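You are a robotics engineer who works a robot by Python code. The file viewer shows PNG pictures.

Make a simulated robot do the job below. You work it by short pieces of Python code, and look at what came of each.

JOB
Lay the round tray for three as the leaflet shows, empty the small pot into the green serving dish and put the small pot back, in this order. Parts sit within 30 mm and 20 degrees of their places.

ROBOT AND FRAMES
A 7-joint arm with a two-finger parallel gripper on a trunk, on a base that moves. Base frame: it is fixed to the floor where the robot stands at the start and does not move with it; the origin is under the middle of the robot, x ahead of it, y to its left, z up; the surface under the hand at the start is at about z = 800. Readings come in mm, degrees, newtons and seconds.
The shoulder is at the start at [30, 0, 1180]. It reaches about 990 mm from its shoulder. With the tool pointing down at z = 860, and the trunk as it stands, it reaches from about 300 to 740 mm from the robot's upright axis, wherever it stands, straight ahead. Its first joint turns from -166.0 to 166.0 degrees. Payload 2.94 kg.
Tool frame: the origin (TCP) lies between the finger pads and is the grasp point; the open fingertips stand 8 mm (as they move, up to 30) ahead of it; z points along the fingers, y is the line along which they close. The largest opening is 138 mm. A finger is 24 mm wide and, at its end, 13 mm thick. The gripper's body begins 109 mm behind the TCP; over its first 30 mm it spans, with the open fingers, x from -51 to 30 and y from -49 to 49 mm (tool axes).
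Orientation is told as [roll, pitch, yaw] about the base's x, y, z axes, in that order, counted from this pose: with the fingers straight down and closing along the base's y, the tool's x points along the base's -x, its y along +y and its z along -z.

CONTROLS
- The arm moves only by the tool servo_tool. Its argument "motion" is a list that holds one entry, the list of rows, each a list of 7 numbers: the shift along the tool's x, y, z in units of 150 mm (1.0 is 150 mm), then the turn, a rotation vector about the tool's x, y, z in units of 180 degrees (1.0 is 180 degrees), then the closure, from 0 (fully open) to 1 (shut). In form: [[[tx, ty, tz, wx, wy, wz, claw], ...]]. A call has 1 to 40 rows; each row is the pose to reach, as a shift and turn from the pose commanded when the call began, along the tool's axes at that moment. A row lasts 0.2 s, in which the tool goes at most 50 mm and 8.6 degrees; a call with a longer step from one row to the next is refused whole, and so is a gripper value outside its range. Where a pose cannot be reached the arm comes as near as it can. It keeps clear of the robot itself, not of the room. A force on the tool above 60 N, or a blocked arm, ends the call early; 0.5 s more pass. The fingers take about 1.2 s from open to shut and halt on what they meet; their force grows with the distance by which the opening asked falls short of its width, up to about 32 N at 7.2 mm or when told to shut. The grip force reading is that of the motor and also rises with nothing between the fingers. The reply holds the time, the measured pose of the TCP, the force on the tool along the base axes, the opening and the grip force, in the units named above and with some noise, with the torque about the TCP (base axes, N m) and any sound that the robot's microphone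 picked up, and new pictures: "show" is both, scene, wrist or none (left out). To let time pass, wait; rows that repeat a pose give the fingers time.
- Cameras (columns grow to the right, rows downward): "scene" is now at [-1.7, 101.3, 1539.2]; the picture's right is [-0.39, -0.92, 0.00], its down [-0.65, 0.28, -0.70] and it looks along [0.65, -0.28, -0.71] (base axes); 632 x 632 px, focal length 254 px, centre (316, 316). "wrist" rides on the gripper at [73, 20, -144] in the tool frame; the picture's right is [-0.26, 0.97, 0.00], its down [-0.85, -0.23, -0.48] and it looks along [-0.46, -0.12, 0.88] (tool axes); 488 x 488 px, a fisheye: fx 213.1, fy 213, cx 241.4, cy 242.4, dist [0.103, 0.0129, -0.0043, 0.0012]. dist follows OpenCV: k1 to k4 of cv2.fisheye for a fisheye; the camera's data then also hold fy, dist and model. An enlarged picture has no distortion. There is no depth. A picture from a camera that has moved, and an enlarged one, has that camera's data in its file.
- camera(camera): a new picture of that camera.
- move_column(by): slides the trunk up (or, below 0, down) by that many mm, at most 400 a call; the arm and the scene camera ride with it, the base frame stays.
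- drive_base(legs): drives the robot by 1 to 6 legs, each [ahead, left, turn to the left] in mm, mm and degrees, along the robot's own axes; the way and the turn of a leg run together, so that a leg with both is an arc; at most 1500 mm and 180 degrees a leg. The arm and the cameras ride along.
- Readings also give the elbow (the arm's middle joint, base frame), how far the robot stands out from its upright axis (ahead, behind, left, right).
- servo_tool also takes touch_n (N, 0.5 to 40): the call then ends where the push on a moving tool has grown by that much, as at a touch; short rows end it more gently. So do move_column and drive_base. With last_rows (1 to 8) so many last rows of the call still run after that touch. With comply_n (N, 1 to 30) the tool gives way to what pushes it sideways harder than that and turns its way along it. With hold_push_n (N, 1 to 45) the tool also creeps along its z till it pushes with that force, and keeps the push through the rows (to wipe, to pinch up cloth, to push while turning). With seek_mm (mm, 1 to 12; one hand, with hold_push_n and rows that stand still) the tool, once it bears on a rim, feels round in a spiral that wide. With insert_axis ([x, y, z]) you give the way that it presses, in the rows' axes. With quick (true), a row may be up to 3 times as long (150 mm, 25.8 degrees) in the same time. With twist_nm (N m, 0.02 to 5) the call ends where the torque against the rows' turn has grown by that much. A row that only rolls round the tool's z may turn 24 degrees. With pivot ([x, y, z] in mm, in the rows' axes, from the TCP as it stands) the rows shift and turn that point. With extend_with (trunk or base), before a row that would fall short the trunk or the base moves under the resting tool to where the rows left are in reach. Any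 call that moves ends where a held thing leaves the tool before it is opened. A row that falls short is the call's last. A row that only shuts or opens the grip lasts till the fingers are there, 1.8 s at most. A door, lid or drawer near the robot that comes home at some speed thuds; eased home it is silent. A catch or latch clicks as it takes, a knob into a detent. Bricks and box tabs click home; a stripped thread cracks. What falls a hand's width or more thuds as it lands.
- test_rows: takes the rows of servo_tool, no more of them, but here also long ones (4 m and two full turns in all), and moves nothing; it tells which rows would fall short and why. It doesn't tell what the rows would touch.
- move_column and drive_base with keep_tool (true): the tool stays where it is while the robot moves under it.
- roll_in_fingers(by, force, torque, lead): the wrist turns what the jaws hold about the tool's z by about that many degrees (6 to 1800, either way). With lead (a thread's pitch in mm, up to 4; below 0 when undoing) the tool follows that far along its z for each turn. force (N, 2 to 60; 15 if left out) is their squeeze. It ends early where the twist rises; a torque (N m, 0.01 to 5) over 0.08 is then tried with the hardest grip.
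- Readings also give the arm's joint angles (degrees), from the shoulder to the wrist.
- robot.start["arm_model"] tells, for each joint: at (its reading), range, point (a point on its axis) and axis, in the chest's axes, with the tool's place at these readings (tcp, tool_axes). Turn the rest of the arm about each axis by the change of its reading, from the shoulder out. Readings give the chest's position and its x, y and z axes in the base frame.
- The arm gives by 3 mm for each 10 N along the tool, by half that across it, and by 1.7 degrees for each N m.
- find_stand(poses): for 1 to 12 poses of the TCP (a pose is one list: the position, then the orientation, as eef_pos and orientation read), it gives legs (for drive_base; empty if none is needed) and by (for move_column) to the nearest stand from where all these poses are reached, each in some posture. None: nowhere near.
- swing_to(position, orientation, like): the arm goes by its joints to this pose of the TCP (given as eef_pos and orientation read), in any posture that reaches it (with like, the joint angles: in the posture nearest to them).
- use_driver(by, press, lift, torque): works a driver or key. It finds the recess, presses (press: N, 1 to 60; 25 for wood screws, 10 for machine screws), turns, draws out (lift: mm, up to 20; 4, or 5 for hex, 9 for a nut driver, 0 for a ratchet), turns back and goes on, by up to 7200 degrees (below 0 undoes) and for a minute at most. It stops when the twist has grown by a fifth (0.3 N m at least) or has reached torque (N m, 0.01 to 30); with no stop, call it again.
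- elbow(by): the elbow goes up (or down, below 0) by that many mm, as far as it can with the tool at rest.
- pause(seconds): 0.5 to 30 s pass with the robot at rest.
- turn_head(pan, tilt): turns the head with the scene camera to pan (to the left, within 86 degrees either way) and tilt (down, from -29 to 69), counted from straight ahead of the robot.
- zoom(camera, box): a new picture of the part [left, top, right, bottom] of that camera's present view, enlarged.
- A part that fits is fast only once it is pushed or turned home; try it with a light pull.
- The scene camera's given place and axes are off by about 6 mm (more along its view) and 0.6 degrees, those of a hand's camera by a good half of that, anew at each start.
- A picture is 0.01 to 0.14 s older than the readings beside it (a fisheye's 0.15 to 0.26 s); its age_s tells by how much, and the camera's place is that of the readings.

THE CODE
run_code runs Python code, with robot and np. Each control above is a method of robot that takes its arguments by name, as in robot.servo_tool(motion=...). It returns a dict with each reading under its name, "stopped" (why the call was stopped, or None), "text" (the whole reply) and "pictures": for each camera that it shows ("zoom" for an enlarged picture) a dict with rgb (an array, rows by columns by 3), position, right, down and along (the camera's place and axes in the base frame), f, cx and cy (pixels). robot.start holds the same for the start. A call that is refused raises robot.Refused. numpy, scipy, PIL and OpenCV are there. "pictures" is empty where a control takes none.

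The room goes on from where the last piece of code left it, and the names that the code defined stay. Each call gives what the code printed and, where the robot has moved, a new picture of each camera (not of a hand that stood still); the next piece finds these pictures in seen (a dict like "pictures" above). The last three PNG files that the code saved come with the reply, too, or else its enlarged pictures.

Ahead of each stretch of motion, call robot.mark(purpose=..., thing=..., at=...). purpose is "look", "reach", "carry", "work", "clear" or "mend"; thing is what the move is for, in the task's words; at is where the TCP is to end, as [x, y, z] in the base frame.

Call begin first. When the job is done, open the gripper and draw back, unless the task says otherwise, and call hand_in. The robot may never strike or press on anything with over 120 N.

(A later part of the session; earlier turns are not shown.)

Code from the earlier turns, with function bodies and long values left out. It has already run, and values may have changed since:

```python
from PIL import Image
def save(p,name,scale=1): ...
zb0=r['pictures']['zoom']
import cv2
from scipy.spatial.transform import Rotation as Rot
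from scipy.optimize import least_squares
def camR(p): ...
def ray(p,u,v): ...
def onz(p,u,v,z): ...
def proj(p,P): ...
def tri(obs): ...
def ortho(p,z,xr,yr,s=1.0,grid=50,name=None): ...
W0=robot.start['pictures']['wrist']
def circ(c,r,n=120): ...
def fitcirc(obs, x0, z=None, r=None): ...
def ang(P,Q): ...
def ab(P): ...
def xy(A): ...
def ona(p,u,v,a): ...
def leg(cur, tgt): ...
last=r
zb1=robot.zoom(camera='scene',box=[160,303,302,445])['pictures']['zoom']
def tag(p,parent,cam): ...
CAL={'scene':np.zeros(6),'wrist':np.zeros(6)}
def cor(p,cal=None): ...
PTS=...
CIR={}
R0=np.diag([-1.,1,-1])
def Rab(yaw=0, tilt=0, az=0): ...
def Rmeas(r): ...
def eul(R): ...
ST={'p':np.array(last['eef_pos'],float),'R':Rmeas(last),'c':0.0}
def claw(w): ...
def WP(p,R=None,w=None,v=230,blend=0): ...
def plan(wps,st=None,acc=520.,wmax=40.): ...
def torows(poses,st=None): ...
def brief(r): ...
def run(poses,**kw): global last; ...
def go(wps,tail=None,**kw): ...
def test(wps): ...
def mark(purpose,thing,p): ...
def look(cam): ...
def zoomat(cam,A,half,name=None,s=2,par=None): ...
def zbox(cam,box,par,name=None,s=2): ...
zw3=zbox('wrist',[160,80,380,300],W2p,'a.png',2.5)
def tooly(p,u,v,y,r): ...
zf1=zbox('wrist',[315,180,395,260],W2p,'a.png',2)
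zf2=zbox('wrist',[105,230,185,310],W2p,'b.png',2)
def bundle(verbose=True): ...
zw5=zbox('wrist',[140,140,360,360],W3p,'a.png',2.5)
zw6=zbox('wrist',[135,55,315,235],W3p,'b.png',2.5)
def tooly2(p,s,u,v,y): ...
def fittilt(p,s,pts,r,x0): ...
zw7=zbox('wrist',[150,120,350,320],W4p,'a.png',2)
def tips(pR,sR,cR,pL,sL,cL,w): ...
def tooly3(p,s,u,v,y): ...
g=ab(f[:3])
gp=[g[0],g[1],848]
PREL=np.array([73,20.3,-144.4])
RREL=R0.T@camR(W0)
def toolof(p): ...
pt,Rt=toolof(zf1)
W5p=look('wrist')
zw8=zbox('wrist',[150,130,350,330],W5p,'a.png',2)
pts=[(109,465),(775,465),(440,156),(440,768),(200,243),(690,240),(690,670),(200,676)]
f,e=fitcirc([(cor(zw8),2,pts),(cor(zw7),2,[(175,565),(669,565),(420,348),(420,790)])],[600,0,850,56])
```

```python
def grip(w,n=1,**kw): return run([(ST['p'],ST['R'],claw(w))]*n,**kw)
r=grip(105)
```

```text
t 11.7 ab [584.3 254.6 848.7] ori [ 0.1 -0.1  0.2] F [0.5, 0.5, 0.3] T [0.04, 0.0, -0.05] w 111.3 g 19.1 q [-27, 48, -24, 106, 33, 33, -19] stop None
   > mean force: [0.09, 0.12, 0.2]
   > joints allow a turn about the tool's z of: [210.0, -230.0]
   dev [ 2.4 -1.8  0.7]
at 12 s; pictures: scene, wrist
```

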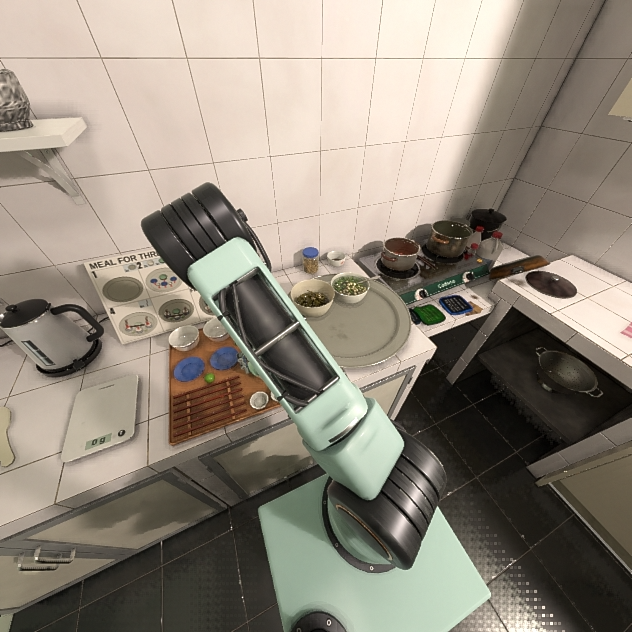

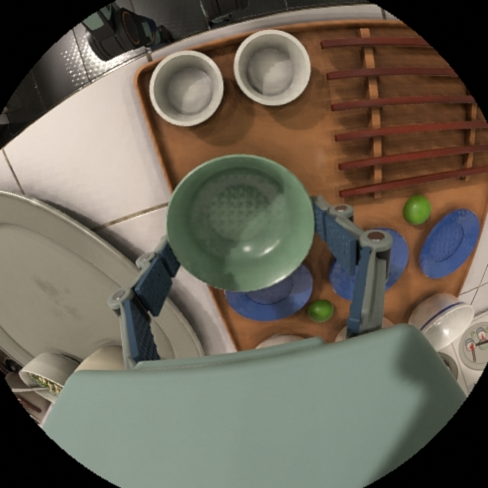

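```python
def run(poses,sync=True,**kw):
    global last
    while poses:
        ch,poses=poses[:40],poses[40:]
        r=robot.servo_tool(motion=[torows(ch)],**kw); last=r; brief(r)
        ST['p'],ST['R'],ST['c']=ch[-1]
        if r['stopped']:
            ST['p']=np.array(r['eef_pos'],float); break
        d=np.array(r['eef_pos'])-ST['p']; dr=Rot.from_matrix(Rmeas(r)@ST['R'].T).as_rotvec()
        if np.linalg.norm(d)>1.5: print('   dev',ab(d).round(1),np.degrees(dr).round(1))
        if sync and np.linalg.norm(d)<5 and np.linalg.norm(r['force'])<4:
            ST['p']=ST['p']+0.4*d; ST['R']=Rot.from_rotvec(0.4*dr).as_matrix()@ST['R']
    return r
def go(wps,still=0,**kw):
    ps=plan(wps); ps+=[ps[-1]]*still
    return run(ps,**kw)
def brief(r):
    print('t',r['time_s'],'ab',ab(r['eef_pos']).round(1),'ori',np.round(np.array(r['orientation'])+[0,0,22.3],1),'F',r['force'],'T',r['ft_torque'],'w',r['width'],'g',r['gripper_force'],'q',np.round(r['joint angles']).astype(int).tolist(),'stop',r['stopped'])
    known=('time_s','eef_pos','orientation','force:','ft_torque','width','gripper_force','joint angles','elbow','trunk travel','robot x','stands out','chest','head pan','joints allow')
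    for l in r['text'].split('\n'):
        if not l.startswith(known): print('   >',l)
ST['p']=ST['p']+xy([1.5,-1.2,0.6])
TC=np.array([703,-102.5]);TR=1.5
def tp(da,db,z=0):
    c,s=np.cos(np.radians(TR)),np.sin(np.radians(TR)); return np.array([TC[0]+c*da-s*db,TC[1]+s*da+c*db,z])
pg=tp(-35,0)+[3,0,0]
mark('carry','green serving dish',[pg[0],pg[1],849])
r=go([WP([583,255,900],Rab(0),v=150,blend=30),WP([615,-30,895],blend=80),WP([pg[0],pg[1],885],blend=20),WP([pg[0],pg[1],858],v=90)],still=1)
W6p=look('wrist');zt2=zbox('wrist',[60,20,440,400],W6p,'a.png',2.5)
```

```text
t 14.8 ab [ 670.6 -100.   856.3] ori [ 0.1 -0.1  0.2] F [1.0, 0.1, -2.2] T [-0.04, -0.02, -0.01] w 111.3 g 18.7 q [14, 65, -25, 66, 28, 55, -43] stop None
   dev [-0.4  3.4 -1.7] [ 0.1 -0.1  0.2]
at 15 s; pictures: scene, wrist, a.png
```

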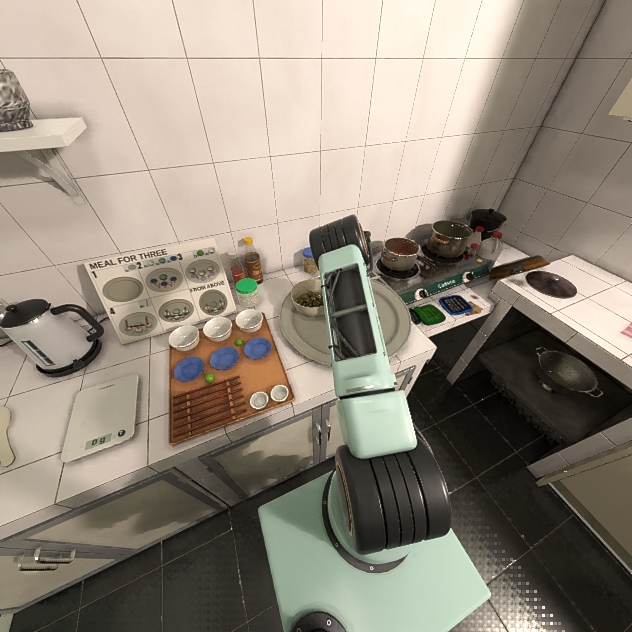

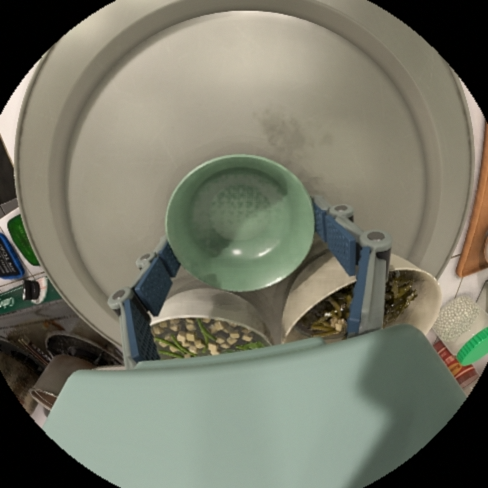

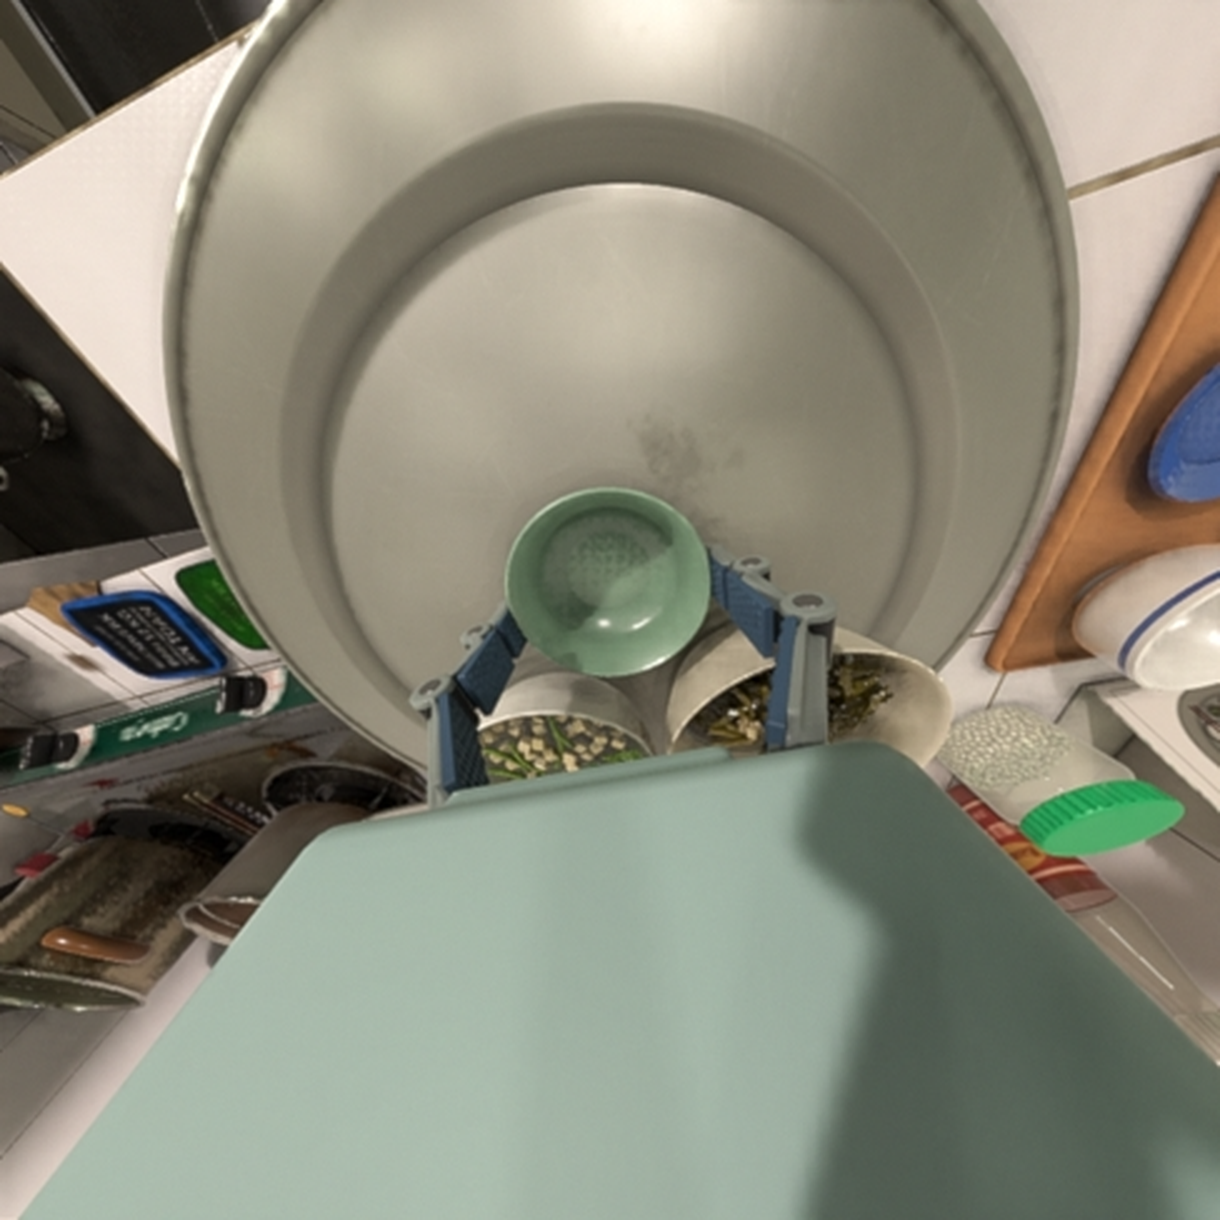

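```python
CIR['T'].append((zt2,2.5,[(162,330),(1081,310),(1020,560),(260,640),(1020,90),(220,90)]))
CIR['Tin'].append((zt2,2.5,[(328,490),(620,182),(918,480),(420,270),(820,262),(385,665),(890,620)]))
CIR['Tstep'].append((zt2,2.5,[(279,460),(620,101),(961,450),(400,195),(840,182)]))
E=bundle(False)
for k in ('T','Tin','Tstep','Big','Soup','S3','S2','S1','C1','C2'): print(k,E[k].round(1))
print(CAL)
for k,z in (('Tin',803),('Tstep',817),('T',819)):
    f,e=fitcirc([(cor(zt2),2.5,CIR[k][-1][2])],[600,-370,z,210],z=z);print(k,ab(f[:3]),f[3],e)
a0=ab(ST['p'])
r=go([WP([a0[0],a0[1],842],v=15)],touch_n=3)
```

```text
T [ 704.1 -103.2  823.7  261. ]
Tin [ 704.9 -101.4  803.8  207.9]
Tstep [ 702.7 -102.1  816.8  218.2]
Big [797.8  -5.5 886.   87.4]
Soup [ 809.6 -182.2  866.3   83. ]
S3 [668.6 261.  820.9  47.5]
S2 [671.2 375.  821.   47.9]
S1 [674.7 488.9 820.6  47.8]
C1 [473.7 305.9 825.3  27.1]
C2 [471.  243.3 825.3  27. ]
{'scene': array([-4.20002465, -3.79511866,  2.82870517, -0.19047193,  0.01353516,
       -0.09206849]), 'wrist': array([-0.85321014, -0.11348983,  4.62739247, -0.15294566, -0.05268591,
        0.37770797])}
Tin [709.17599519 -99.97603635 803.        ] 211.2 2.0
Tstep [ 701.12924197 -101.4388291   817.        ] 216.7 0.51
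T [ 710.03422942 -104.70397818  819.        ] 269.8 0.52
t 16.5 ab [ 670.9 -101.4  847.1] ori [0.1 0.  0.2] F [0.2, -0.8, -1.2] T [-0.01, 0.02, 0.01] w 111.3 g 19.2 q [14, 66, -25, 65, 29, 54, -43] stop stopped in row 6: the force on the tool changed by as much as was asked; the commanded pose now lies on the row's line, as far along as the tool got
   > stopped in row 6: the force on the tool changed by as much as was asked; the commanded pose now lies on the row's line, as far along as the tool got
at 16 s; pictures: scene, wrist
```

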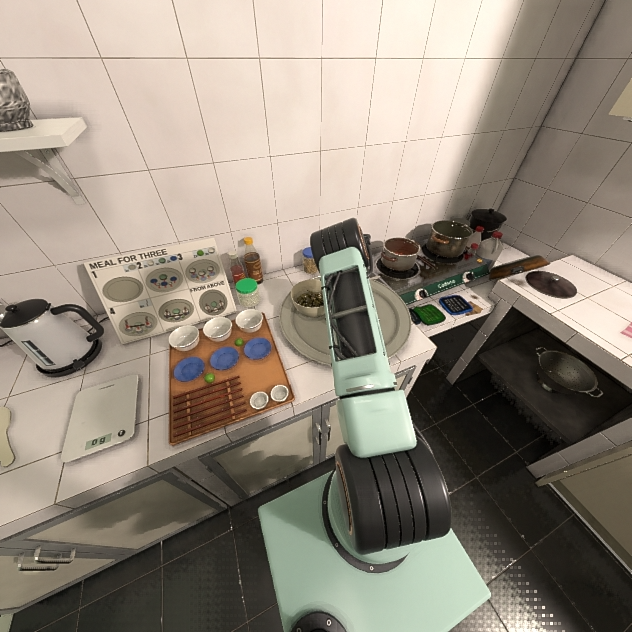

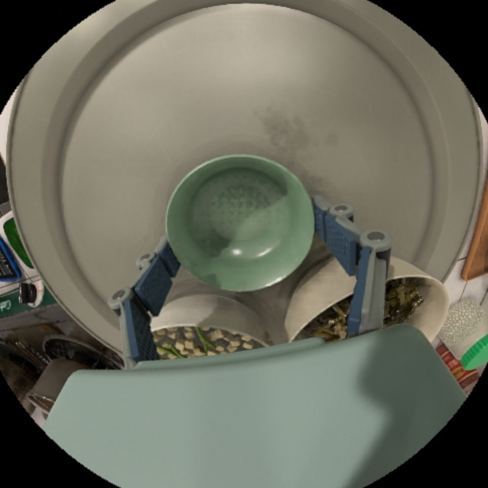

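```python
def ext(w): 
    s=(w/2-19.9)/66; return 30-66*(1-np.sqrt(1-s*s))
def here(): return ab(ST['p'])
def release_go(w,wps,still=1,**kw):
    first=[(ST['p'],ST['R'],claw(w))]; st=dict(ST);st['c']=claw(w)
    ps=plan(wps,st); ps+=[ps[-1]]*still
    return run(first+ps,**kw)
TC=np.array([703.5,-102.0])
mark('clear','green serving dish',here()); r=grip(127)
h=here();s=E['S3']
mark('reach','blue saucer',[s[0],s[1],833])
r=go([WP([h[0],h[1],915],v=170,blend=30),WP([630,80,915],Rab(25),w=108,blend=80),WP([s[0],s[1],895],Rab(50),blend=12),WP([s[0],s[1],875],v=100)],still=2)
def overlay(z,circs,name,s=2,pts=()):
    im=np.ascontiguousarray(np.array(Image.fromarray(z['rgb'].astype('uint8')).resize((int(z['rgb'].shape[1]*s),)*2,Image.LANCZOS)));q=cor(z)
    for c in circs:
        for u,v in proj(q,circ(xy(c[:3]),c[3],48))*s:
            if 0<=u<im.shape[1] and 0<=v<im.shape[0]: cv2.circle(im,(int(round(u)),int(round(v))),1,(255,0,0),-1)
    for P in pts:
        u,v=proj(q,xy(P[:3]))*s
        if abs(u)<5000 and abs(v)<5000: cv2.drawMarker(im,(int(round(u)),int(round(v))),(255,255,0),cv2.MARKER_CROSS,9,1)
    Image.fromarray(im).save(name)
Wp=look('wrist');z1=zoomat('wrist',s[:3],90,par=Wp);overlay(z1,[E[k] for k in ('S3','S2','B3','B2')],'a.png',2,[E['L2']])
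```

```text
t 17.0 ab [ 670.9 -101.4  847. ] ori [ 0.1 -0.1  0.2] F [0.0, -0.6, -0.4] T [-0.03, 0.04, 0.02] w 127.3 g 0.0 q [14, 66, -25, 65, 29, 55, -43] stop None
   > mean force: [-0.01, 0.24, -0.5]
t 20.2 ab [668.4 260.9 874.7] ori [ 0.2  0.  50.4] F [-0.2, 0.5, -0.2] T [0.0, -0.03, 0.02] w 108.4 g 0.1 q [-18, 52, -15, 86, 17, 44, -54] stop None
   > mean force: [0.23, 0.35, -0.59]
at 20 s; pictures: scene, wrist, a.png
```

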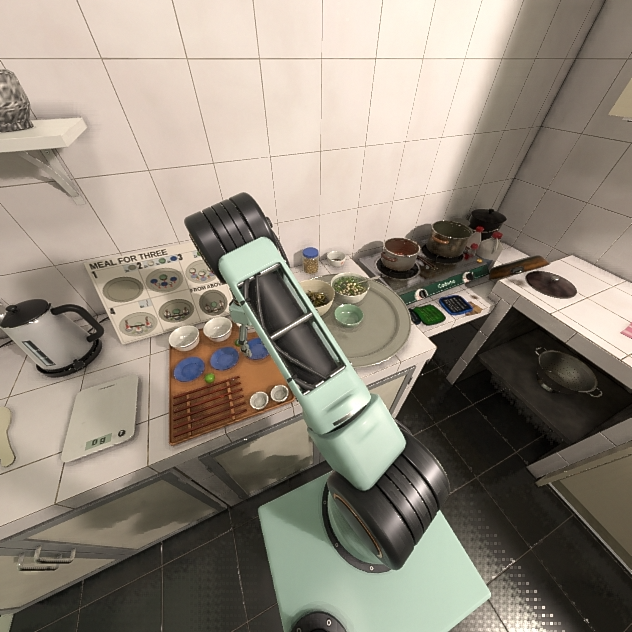

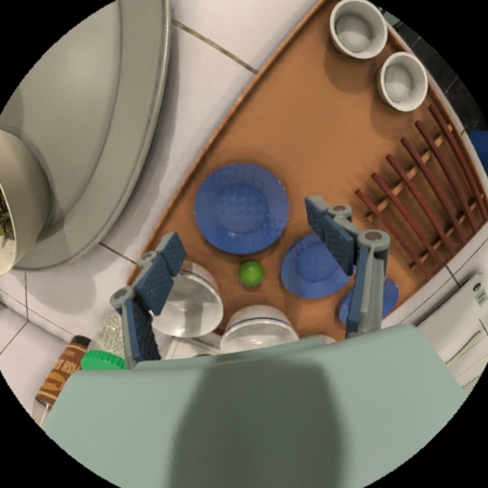

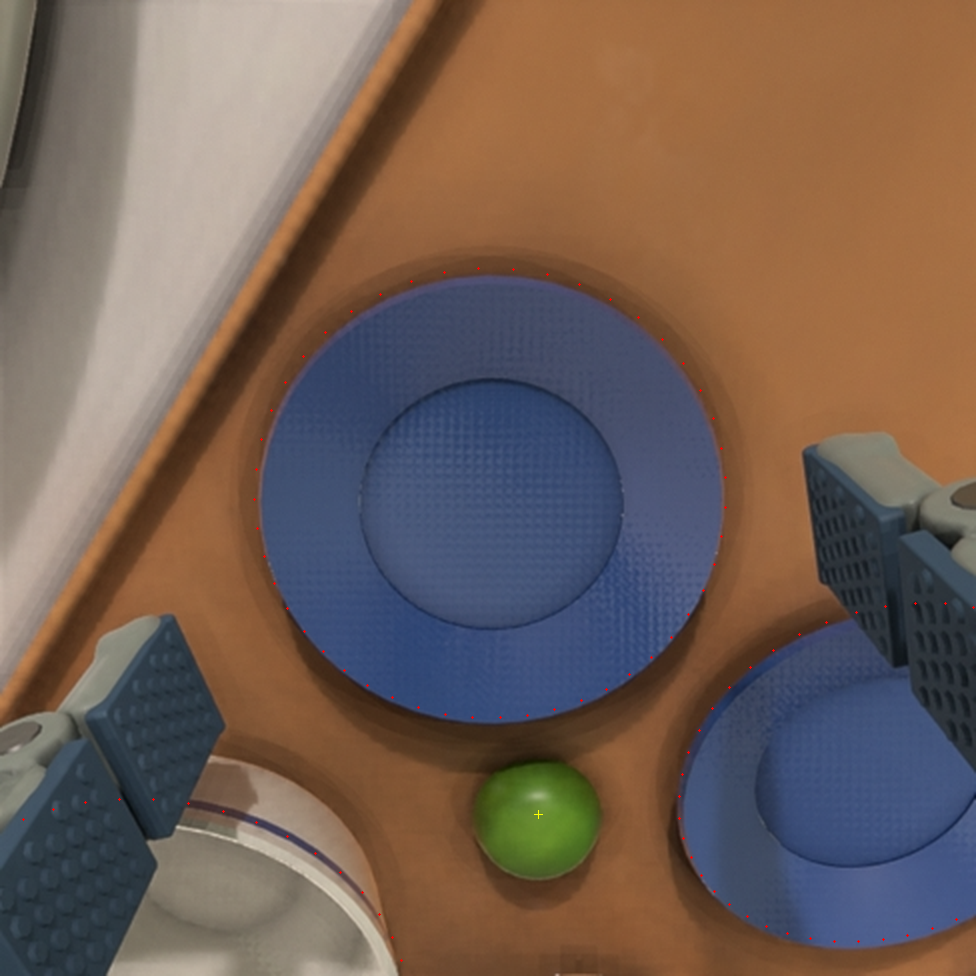

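```python
CIR['S3'].append((z1,2,[(259,495),(724,500),(490,275),(495,723)]));CIR['S2'].append((z1,2,[(678,810),(860,948),(770,655)]))
CIR['B3'].append((z1,2,[(182,824),(262,846),(332,888),(387,950)]));PTS['L2'].append((z1,2,(537,820)))
z2=zbox('wrist',[140,245,310,415],Wp);overlay(z2,[E[k] for k in ('B1','B3','B2')],'b.png',2.2)
E=bundle(False)
for k in ('S3','S2','B1','B2','B3','L2'): print(k,E[k].round(1))
f,e=fitcirc([(cor(z1),2,CIR['S3'][-1][2])],[700,0,820,47],z=E['S3'][2]);s=ab(f[:3]);print(s,f[3])
r=go([WP([s[0],s[1],833],v=90)],still=1)
r=grip(89)
```

```text
S3 [668.9 261.6 821.4  47.4]
S2 [671.4 375.6 821.8  48. ]
B1 [788.9 484.6 862.6  49.3]
B2 [789.  372.3 858.9  50.5]
B3 [785.  257.9 859.5  49.7]
L2 [728.6 317.2 813. ]
[669.08898288 262.09185983 821.4       ] 47.3
t 21.4 ab [668.  260.9 833.2] ori [ 0.2  0.  50.4] F [-0.5, -0.1, 0.1] T [0.01, 0.02, 0.03] w 108.0 g 0.1 q [-16, 57, -13, 85, 17, 40, -55] stop None
   dev [-1.1 -1.2  0.2] [0.1 0.1 0.2]
t 22.6 ab [668.1 260.9 833.6] ori [ 0.2 -0.1 50.4] F [0.1, -0.8, 1.0] T [0.04, 0.01, -0.04] w 95.2 g 18.2 q [-16, 57, -13, 85, 17, 40, -55] stop None
   > mean force: [-0.07, 0.06, 0.13]
at 23 s; pictures: scene, wrist, b.png
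```

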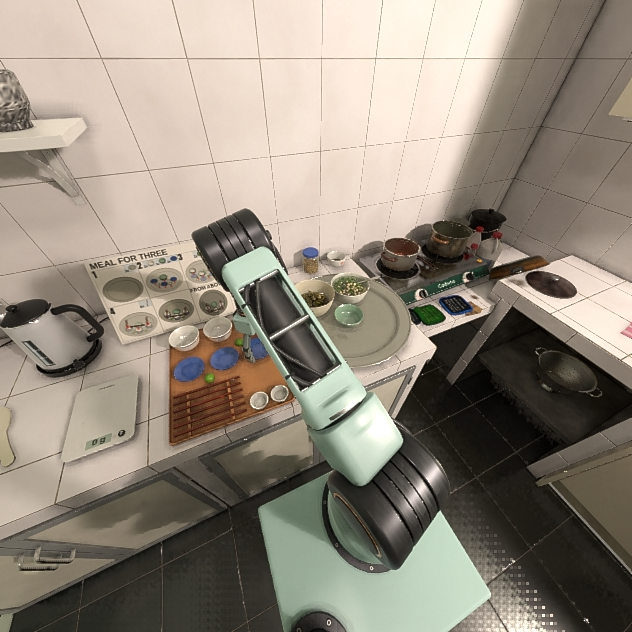

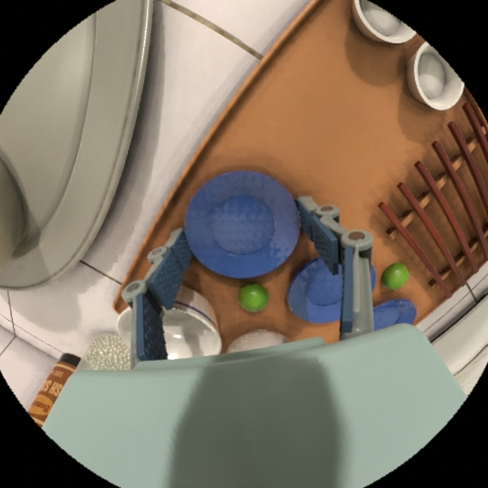

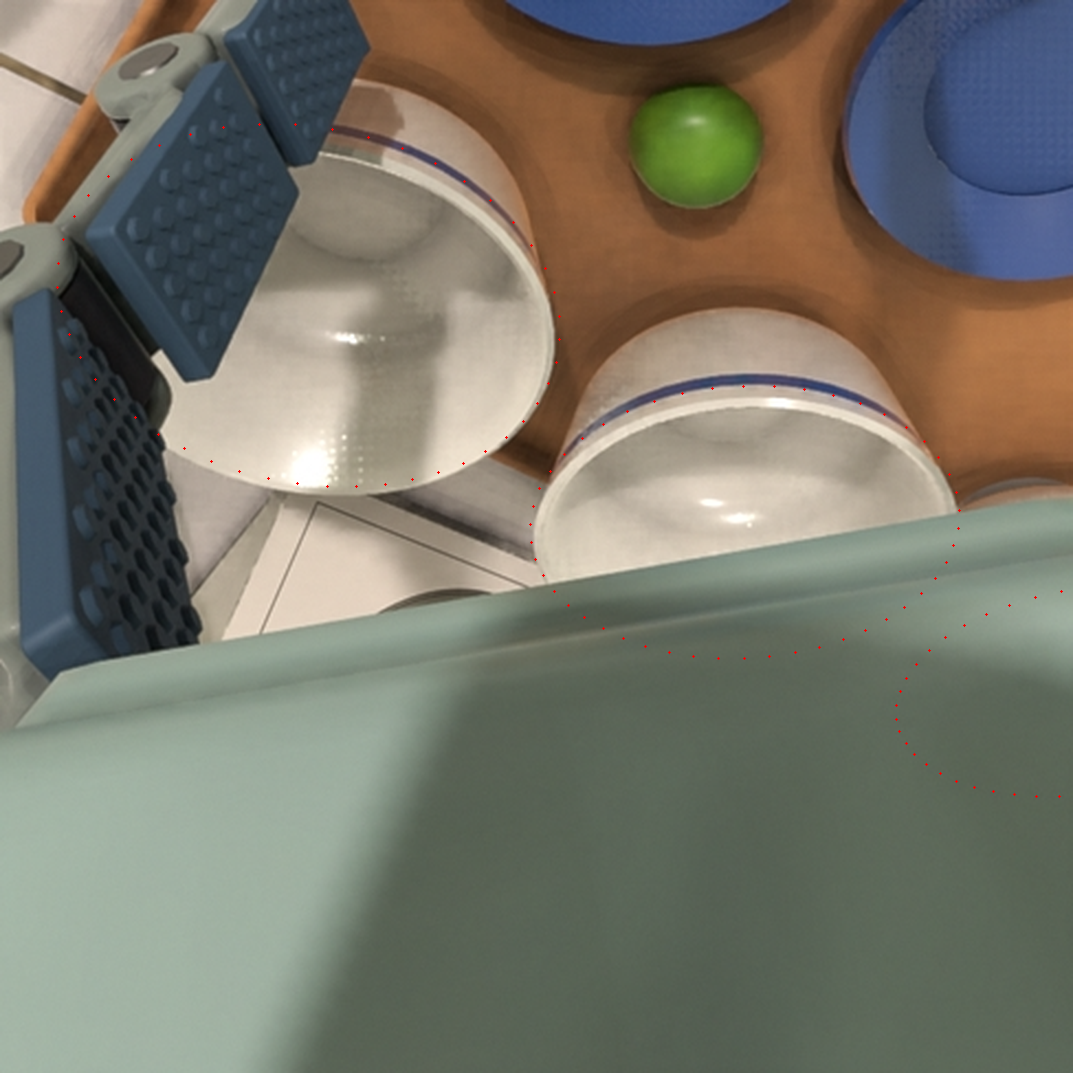

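```python
CIR['B3'].append((z2,2.2,[(556,340),(345,496),(350,156),(480,212),(490,455),(200,463)]));CIR['B2'].append((z2,2.2,[(533,535),(755,398),(955,505),(600,440),(880,425)]))
def setdown(z,v=15,n=2.5):
    h=here(); return go([WP([h[0],h[1],z],v=v)],touch_n=n)
h=here();p=tp(-155,0);PL={'front':p}
mark('carry','blue saucer',[p[0],p[1],832])
r=go([WP([h[0]-3,h[1],880],v=150,blend=30),WP([555,30,875],Rab(28),blend=80),WP([p[0],p[1],862],Rab(20),blend=18),WP([p[0],p[1],838],v=90)])
if not r['stopped'] and r['width']>90:
    r=setdown(827)
```

```text
t 25.7 ab [ 547.6 -104.   837.9] ori [-0.3  0.  20. ] F [0.5, -0.1, 0.3] T [-0.02, 0.01, 0.02] w 95.2 g 18.7 q [20, 53, -18, 95, 25, 36, -72] stop None
   dev [-0.9  2.1 -0.1] [-0.3  0.  -0. ]
t 27.2 ab [ 547.4 -105.5  831.2] ori [-0.3  0.  20. ] F [0.5, -0.5, 0.1] T [0.04, 0.0, 0.02] w 95.2 g 18.4 q [20, 54, -18, 94, 25, 36, -72] stop stopped in row 5: the force on the tool changed by as much as was asked; the commanded pose now lies on the row's line, as far along as the tool got
   > stopped in row 5: the force on the tool changed by as much as was asked; the commanded pose now lies on the row's line, as far along as the tool got
at 27 s; pictures: scene, wrist
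```

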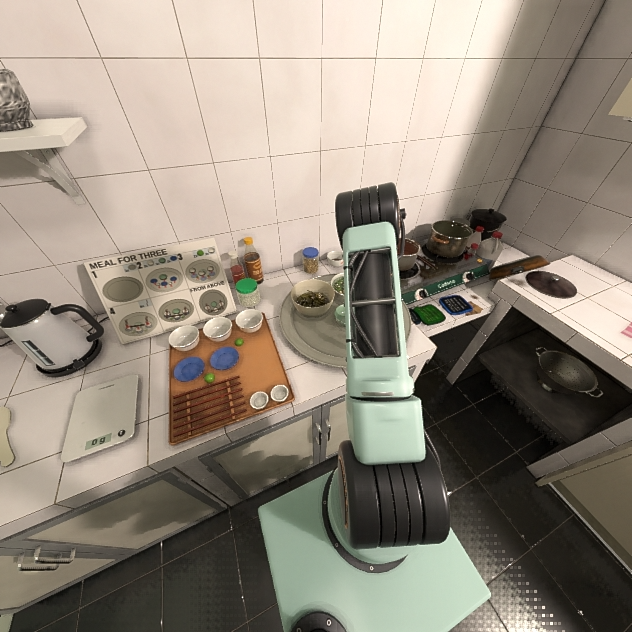

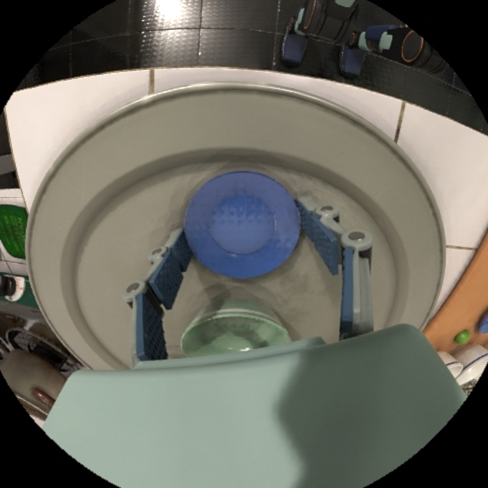

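```python
mark('clear','blue saucer',here()); r=grip(107)
Wp=look('wrist');zt3=zbox('wrist',[60,40,420,400],Wp);overlay(zt3,[E[k] for k in ('T','Tin','Tstep')]+[np.r_[PL['front'][:2],819,47.6],np.r_[tp(-35,0)[:2],848.5,56]],'a.png',2.5)
h=here();s=E['C2']
mark('reach','small cup',[s[0],s[1],845])
r=go([WP([h[0],h[1],890],v=170,blend=30),WP([s[0],s[1],895],Rab(55),w=66,blend=18),WP([s[0],s[1],872],v=100)],still=2)
Wp=look('wrist');z1=zoomat('wrist',s[:3],100,par=Wp);overlay(z1,[E[k] for k in ('C1','C2')],'b.png',2.2,[E['j1']])
```

```text
t 27.7 ab [ 547.3 -105.5  831.2] ori [-0.3  0.  20. ] F [0.1, 0.1, -0.7] T [0.03, 0.02, 0.0] w 106.6 g 0.0 q [20, 54, -18, 94, 25, 36, -72] stop None
   > mean force: [-0.17, -0.21, 0.14]
t 31.0 ab [472.2 243.8 871. ] ori [-0.1  0.  55.1] F [-0.4, 0.7, 0.3] T [0.0, 0.01, 0.0] w 65.7 g 0.1 q [-18, 33, -10, 129, 16, 19, -61] stop None
   > mean force: [-0.01, 0.11, -0.03]
   dev [ 1.2 -0.  -1. ] [-0.1 -0.1  0.1]
at 31 s; pictures: scene, wrist, a.png, b.png
```

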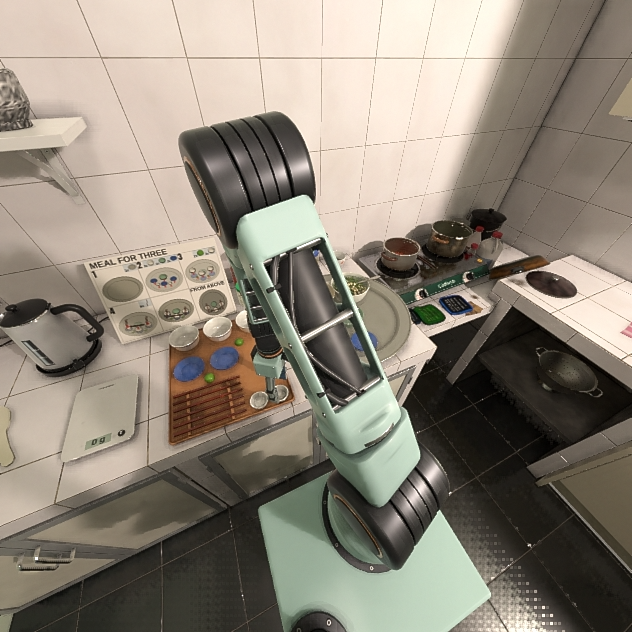

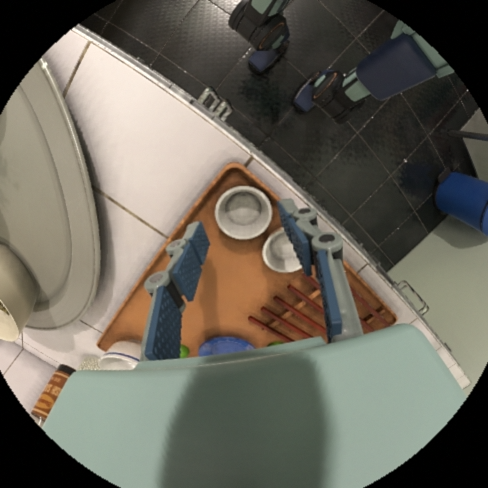

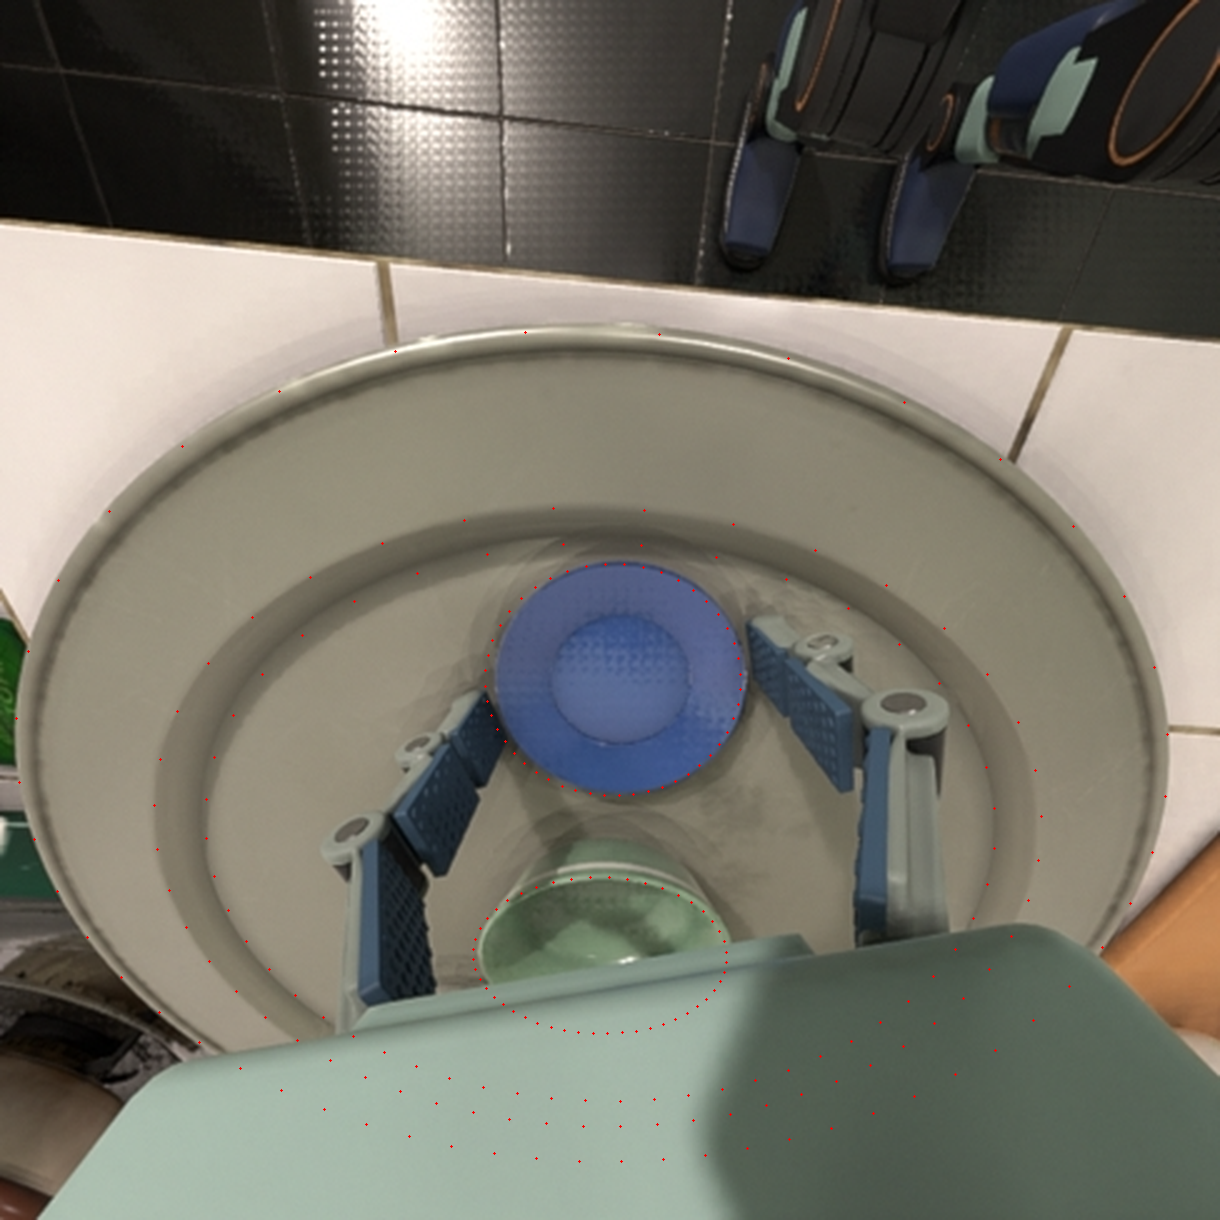

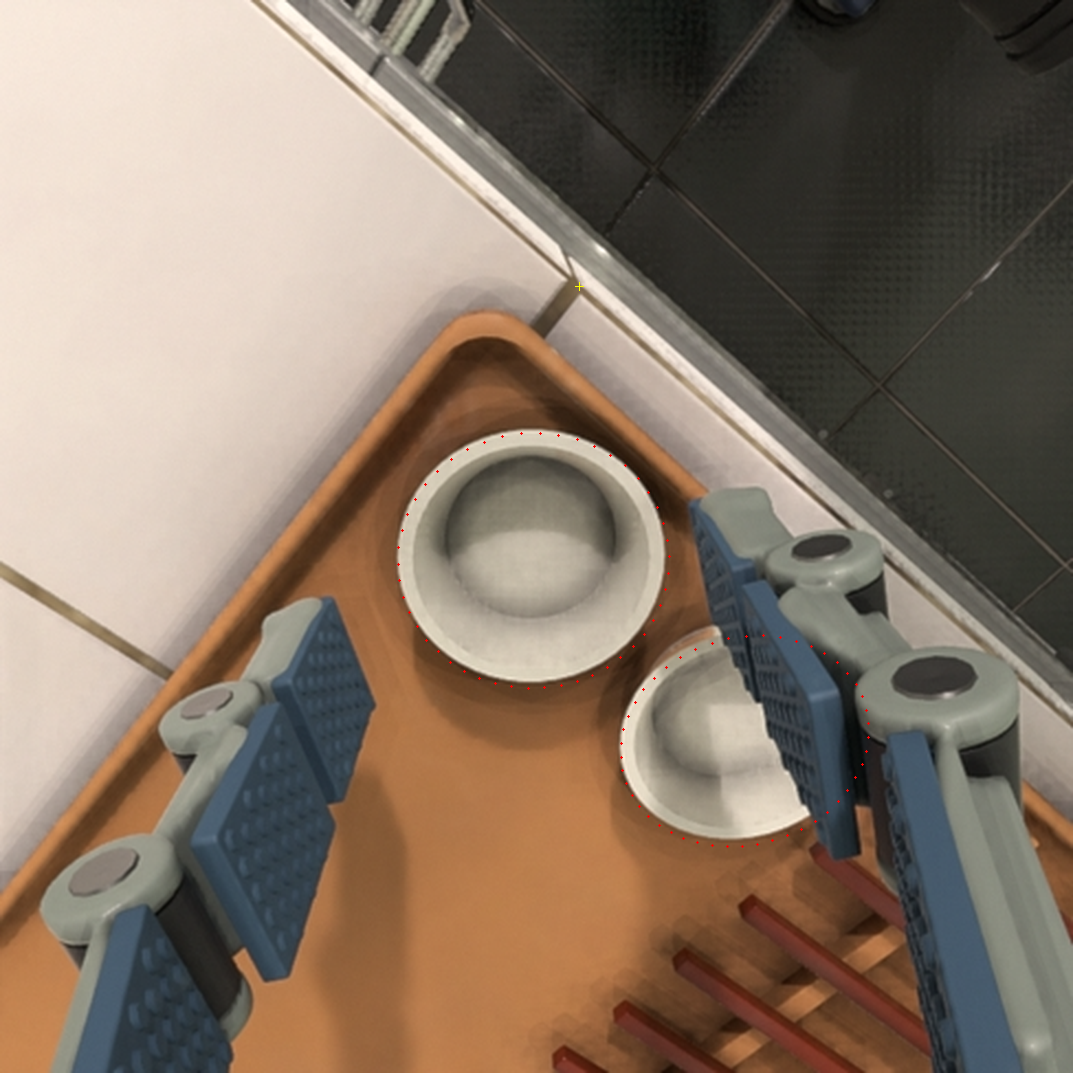

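```python
zc=z1
zq=zbox('scene',[235,378,305,448],look('scene'),'a.png',1.6)
for z in (806,810,814,818):
    print(z,[ab(onz(cor(p),u/s,v/s,z))[:2].round(1).tolist() for p,s,u,v in ((zc,2.2,600,398),(zc,2.2,680,474),(zw6,2.5,600,286),(zw6,2.5,1000,157),(zb1,2,1000,932),(zb0,1.6,700,836))])
CIR['C2'].append((zc,2.2,[(397,555),(666,555),(532,429),(532,683)]));CIR['C1'].append((zc,2.2,[(619,745),(730,839),(668,654)]));PTS['j1'].append((zc,2.2,(576,283)))
for i,q in ((1,(560,1055)),(2,(621,1010)),(3,(680,959)),(4,(746,905))): pass
E=bundle(False)
for k in ('C1','C2','B1','B2','B3','L2'): print(k,E[k].round(1))
for q in ((560,1055),(621,1010),(680,959),(746,905),(817,850)): print(ab(onz(cor(zc),q[0]/2.2,q[1]/2.2,821)).round(1))
```

```text
806 [[439.9, 235.9], [440.9, 259.4], [440.1, 280.9], [441.4, 333.9], [444.8, 276.4], [445.6, 278.5]]
810 [[439.4, 235.2], [440.4, 258.2], [441.1, 281.0], [442.4, 332.8], [442.8, 276.5], [443.0, 277.5]]
814 [[439.0, 234.4], [439.9, 256.9], [442.0, 281.1], [443.4, 331.7], [440.9, 276.6], [440.3, 276.5]]
818 [[438.5, 233.6], [439.5, 255.7], [443.0, 281.1], [444.3, 330.7], [438.9, 276.7], [437.7, 275.5]]
C1 [473.8 306.2 825.5  27.1]
C2 [471.  243.7 825.9  27. ]
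B1 [787.8 484.4 863.9  49.3]
B2 [788.8 372.4 860.4  49.9]
B3 [784.6 258.1 860.6  49.6]
L2 [728.5 317.3 813.3]
[576.6 341.6 821. ]
[553.4 343.1 821. ]
[530.5 342.7 821. ]
[507.2 342.9 821. ]
[484.4 343.8 821. ]
at 31 s; pictures: a.png
```

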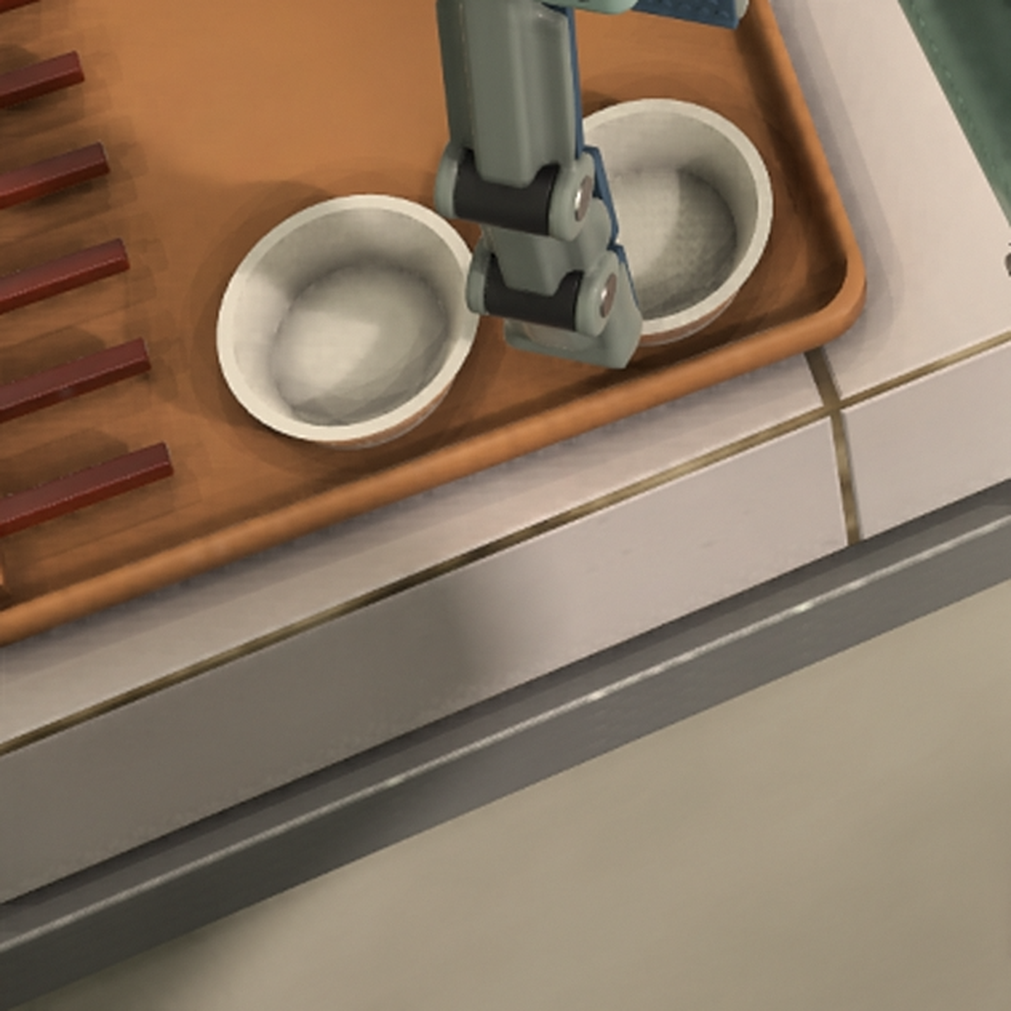

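```python
f,e=fitcirc([(cor(zc),2.2,CIR['C2'][-1][2])],[700,0,820,47],z=825.7);s=ab(f[:3]);print(s,f[3])
r=go([WP([s[0],s[1],847.3],v=80)],still=1)
if abs(r['force'][2])<3: r=grip(48)
```

```text
[470.62640259 243.16874632 825.7       ] 26.8
t 32.1 ab [472.9 242.4 846.5] ori [-0.1 -0.1 55. ] F [-0.8, 0.8, 0.3] T [0.03, 0.0, -0.01] w 65.7 g 0.0 q [-16, 37, -8, 128, 17, 16, -62] stop None
   dev [ 2.3 -0.8 -0.8] [ 0.  -0.1 -0. ]
t 32.8 ab [472.8 242.4 846.6] ori [-0.1 -0.1 55. ] F [0.1, -1.0, 0.2] T [-0.03, 0.03, 0.02] w 53.7 g 18.3 q [-16, 37, -8, 128, 17, 16, -62] stop None
   > mean force: [0.15, 0.07, 0.26]
at 33 s; pictures: scene, wrist
```

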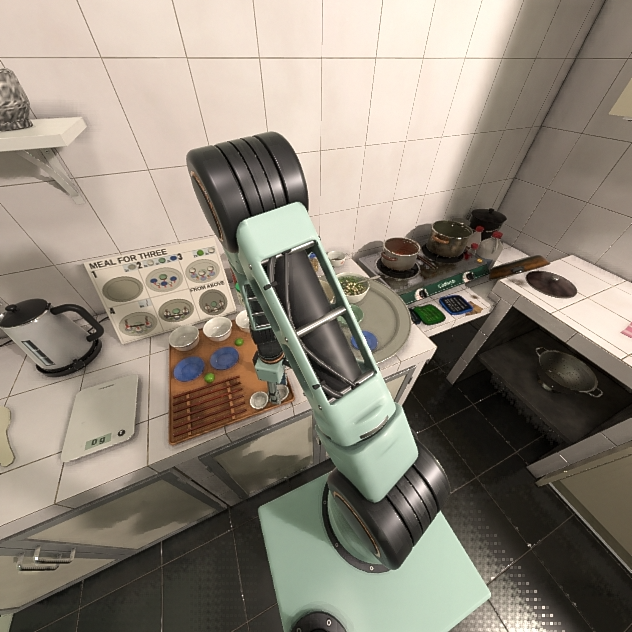

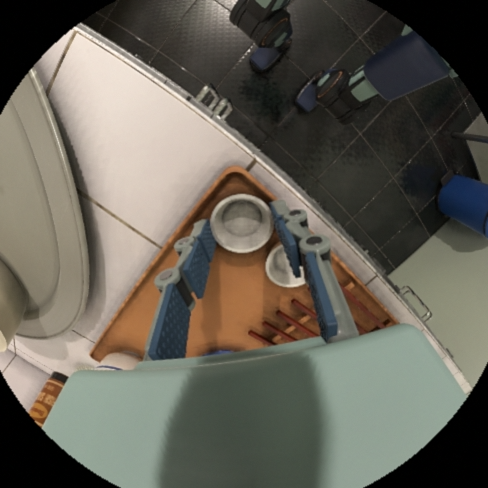

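```python
h=here();p=tp(-153,-85.6);PL['cupR']=p
mark('carry','small cup',[p[0],p[1],845])
r=go([WP([h[0],h[1],895],v=150,blend=30),WP([p[0],p[1],892],Rab(56),blend=22),WP([p[0],p[1],851],v=90)])
if not r['stopped'] and r['width']>50:
    r=setdown(840)
```

```text
t 36.2 ab [ 548.3 -192.6  850.5] ori [ 0.   0.  55.5] F [-0.4, -0.4, -0.4] T [-0.04, 0.02, 0.0] w 53.7 g 18.5 q [34, 56, -10, 81, 12, 44, -104] stop None
   dev [-4.5 -1.  -0.5] [ 0.   0.  -0.5]
t 37.7 ab [ 550.4 -192.3  844.4] ori [-0.1 -0.1 56.1] F [-0.6, 0.7, 0.8] T [-0.01, -0.01, -0.01] w 53.7 g 18.7 q [34, 57, -10, 80, 12, 44, -105] stop stopped in row 5: the force on the tool changed by as much as was asked; the commanded pose now lies on the row's line, as far along as the tool got
   > stopped in row 5: the force on the tool changed by as much as was asked; the commanded pose now lies on the row's line, as far along as the tool got
at 38 s; pictures: scene, wrist
```

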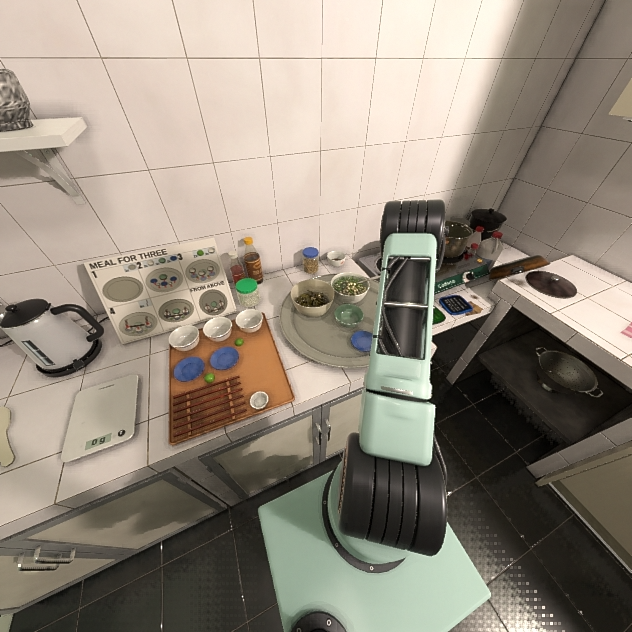

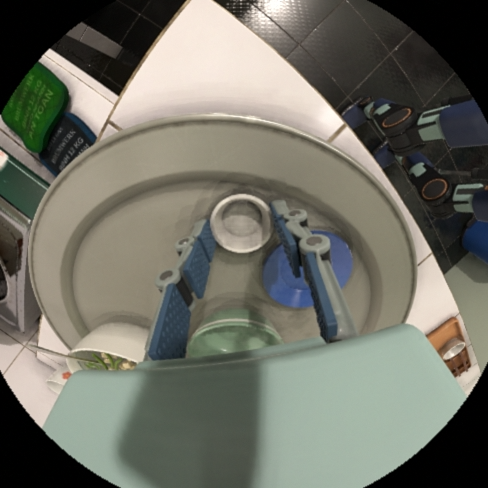

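```python
def go(wps,still=0,**kw):
    ps=plan(wps); ps+=[ps[-1]]*still
    return run(ps,sync=still>0,**kw)
mark('clear','small cup',here()); r=grip(63)
h=here();s=E['C1']
mark('reach','small cup',[s[0],s[1],847])
r=go([WP([h[0],h[1],893],v=170,blend=30),WP([s[0],s[1],895],Rab(105),w=66,blend=18),WP([s[0],s[1],868],v=100)],still=2)
Wp=look('wrist');z1=zoomat('wrist',s[:3],100,par=Wp);overlay(z1,[E[k] for k in ('C1',)],'b.png',2.2,[E['KR%d'%i] for i in range(6)]+[E['j1'],E['j2']])
```

```text
t 38.3 ab [ 550.4 -192.2  844.4] ori [-0.1 -0.1 56.1] F [1.1, 0.5, 0.6] T [-0.02, 0.0, 0.02] w 63.3 g 0.1 q [34, 57, -10, 80, 12, 44, -105] stop None
   > mean force: [0.24, -0.17, 0.28]
t 42.0 ab [476.1 308.2 867.2] ori [  0.    0.  105.2] F [-0.1, -0.4, 0.5] T [-0.01, 0.0, -0.01] w 65.2 g 0.1 q [-18, 35, 0, 125, 0, 20, -87] stop None
   > mean force: [-0.31, -0.15, -0.12]
   dev [ 2.3  2.  -0.8] [0.  0.  0.2]
at 42 s; pictures: scene, wrist, b.png
```

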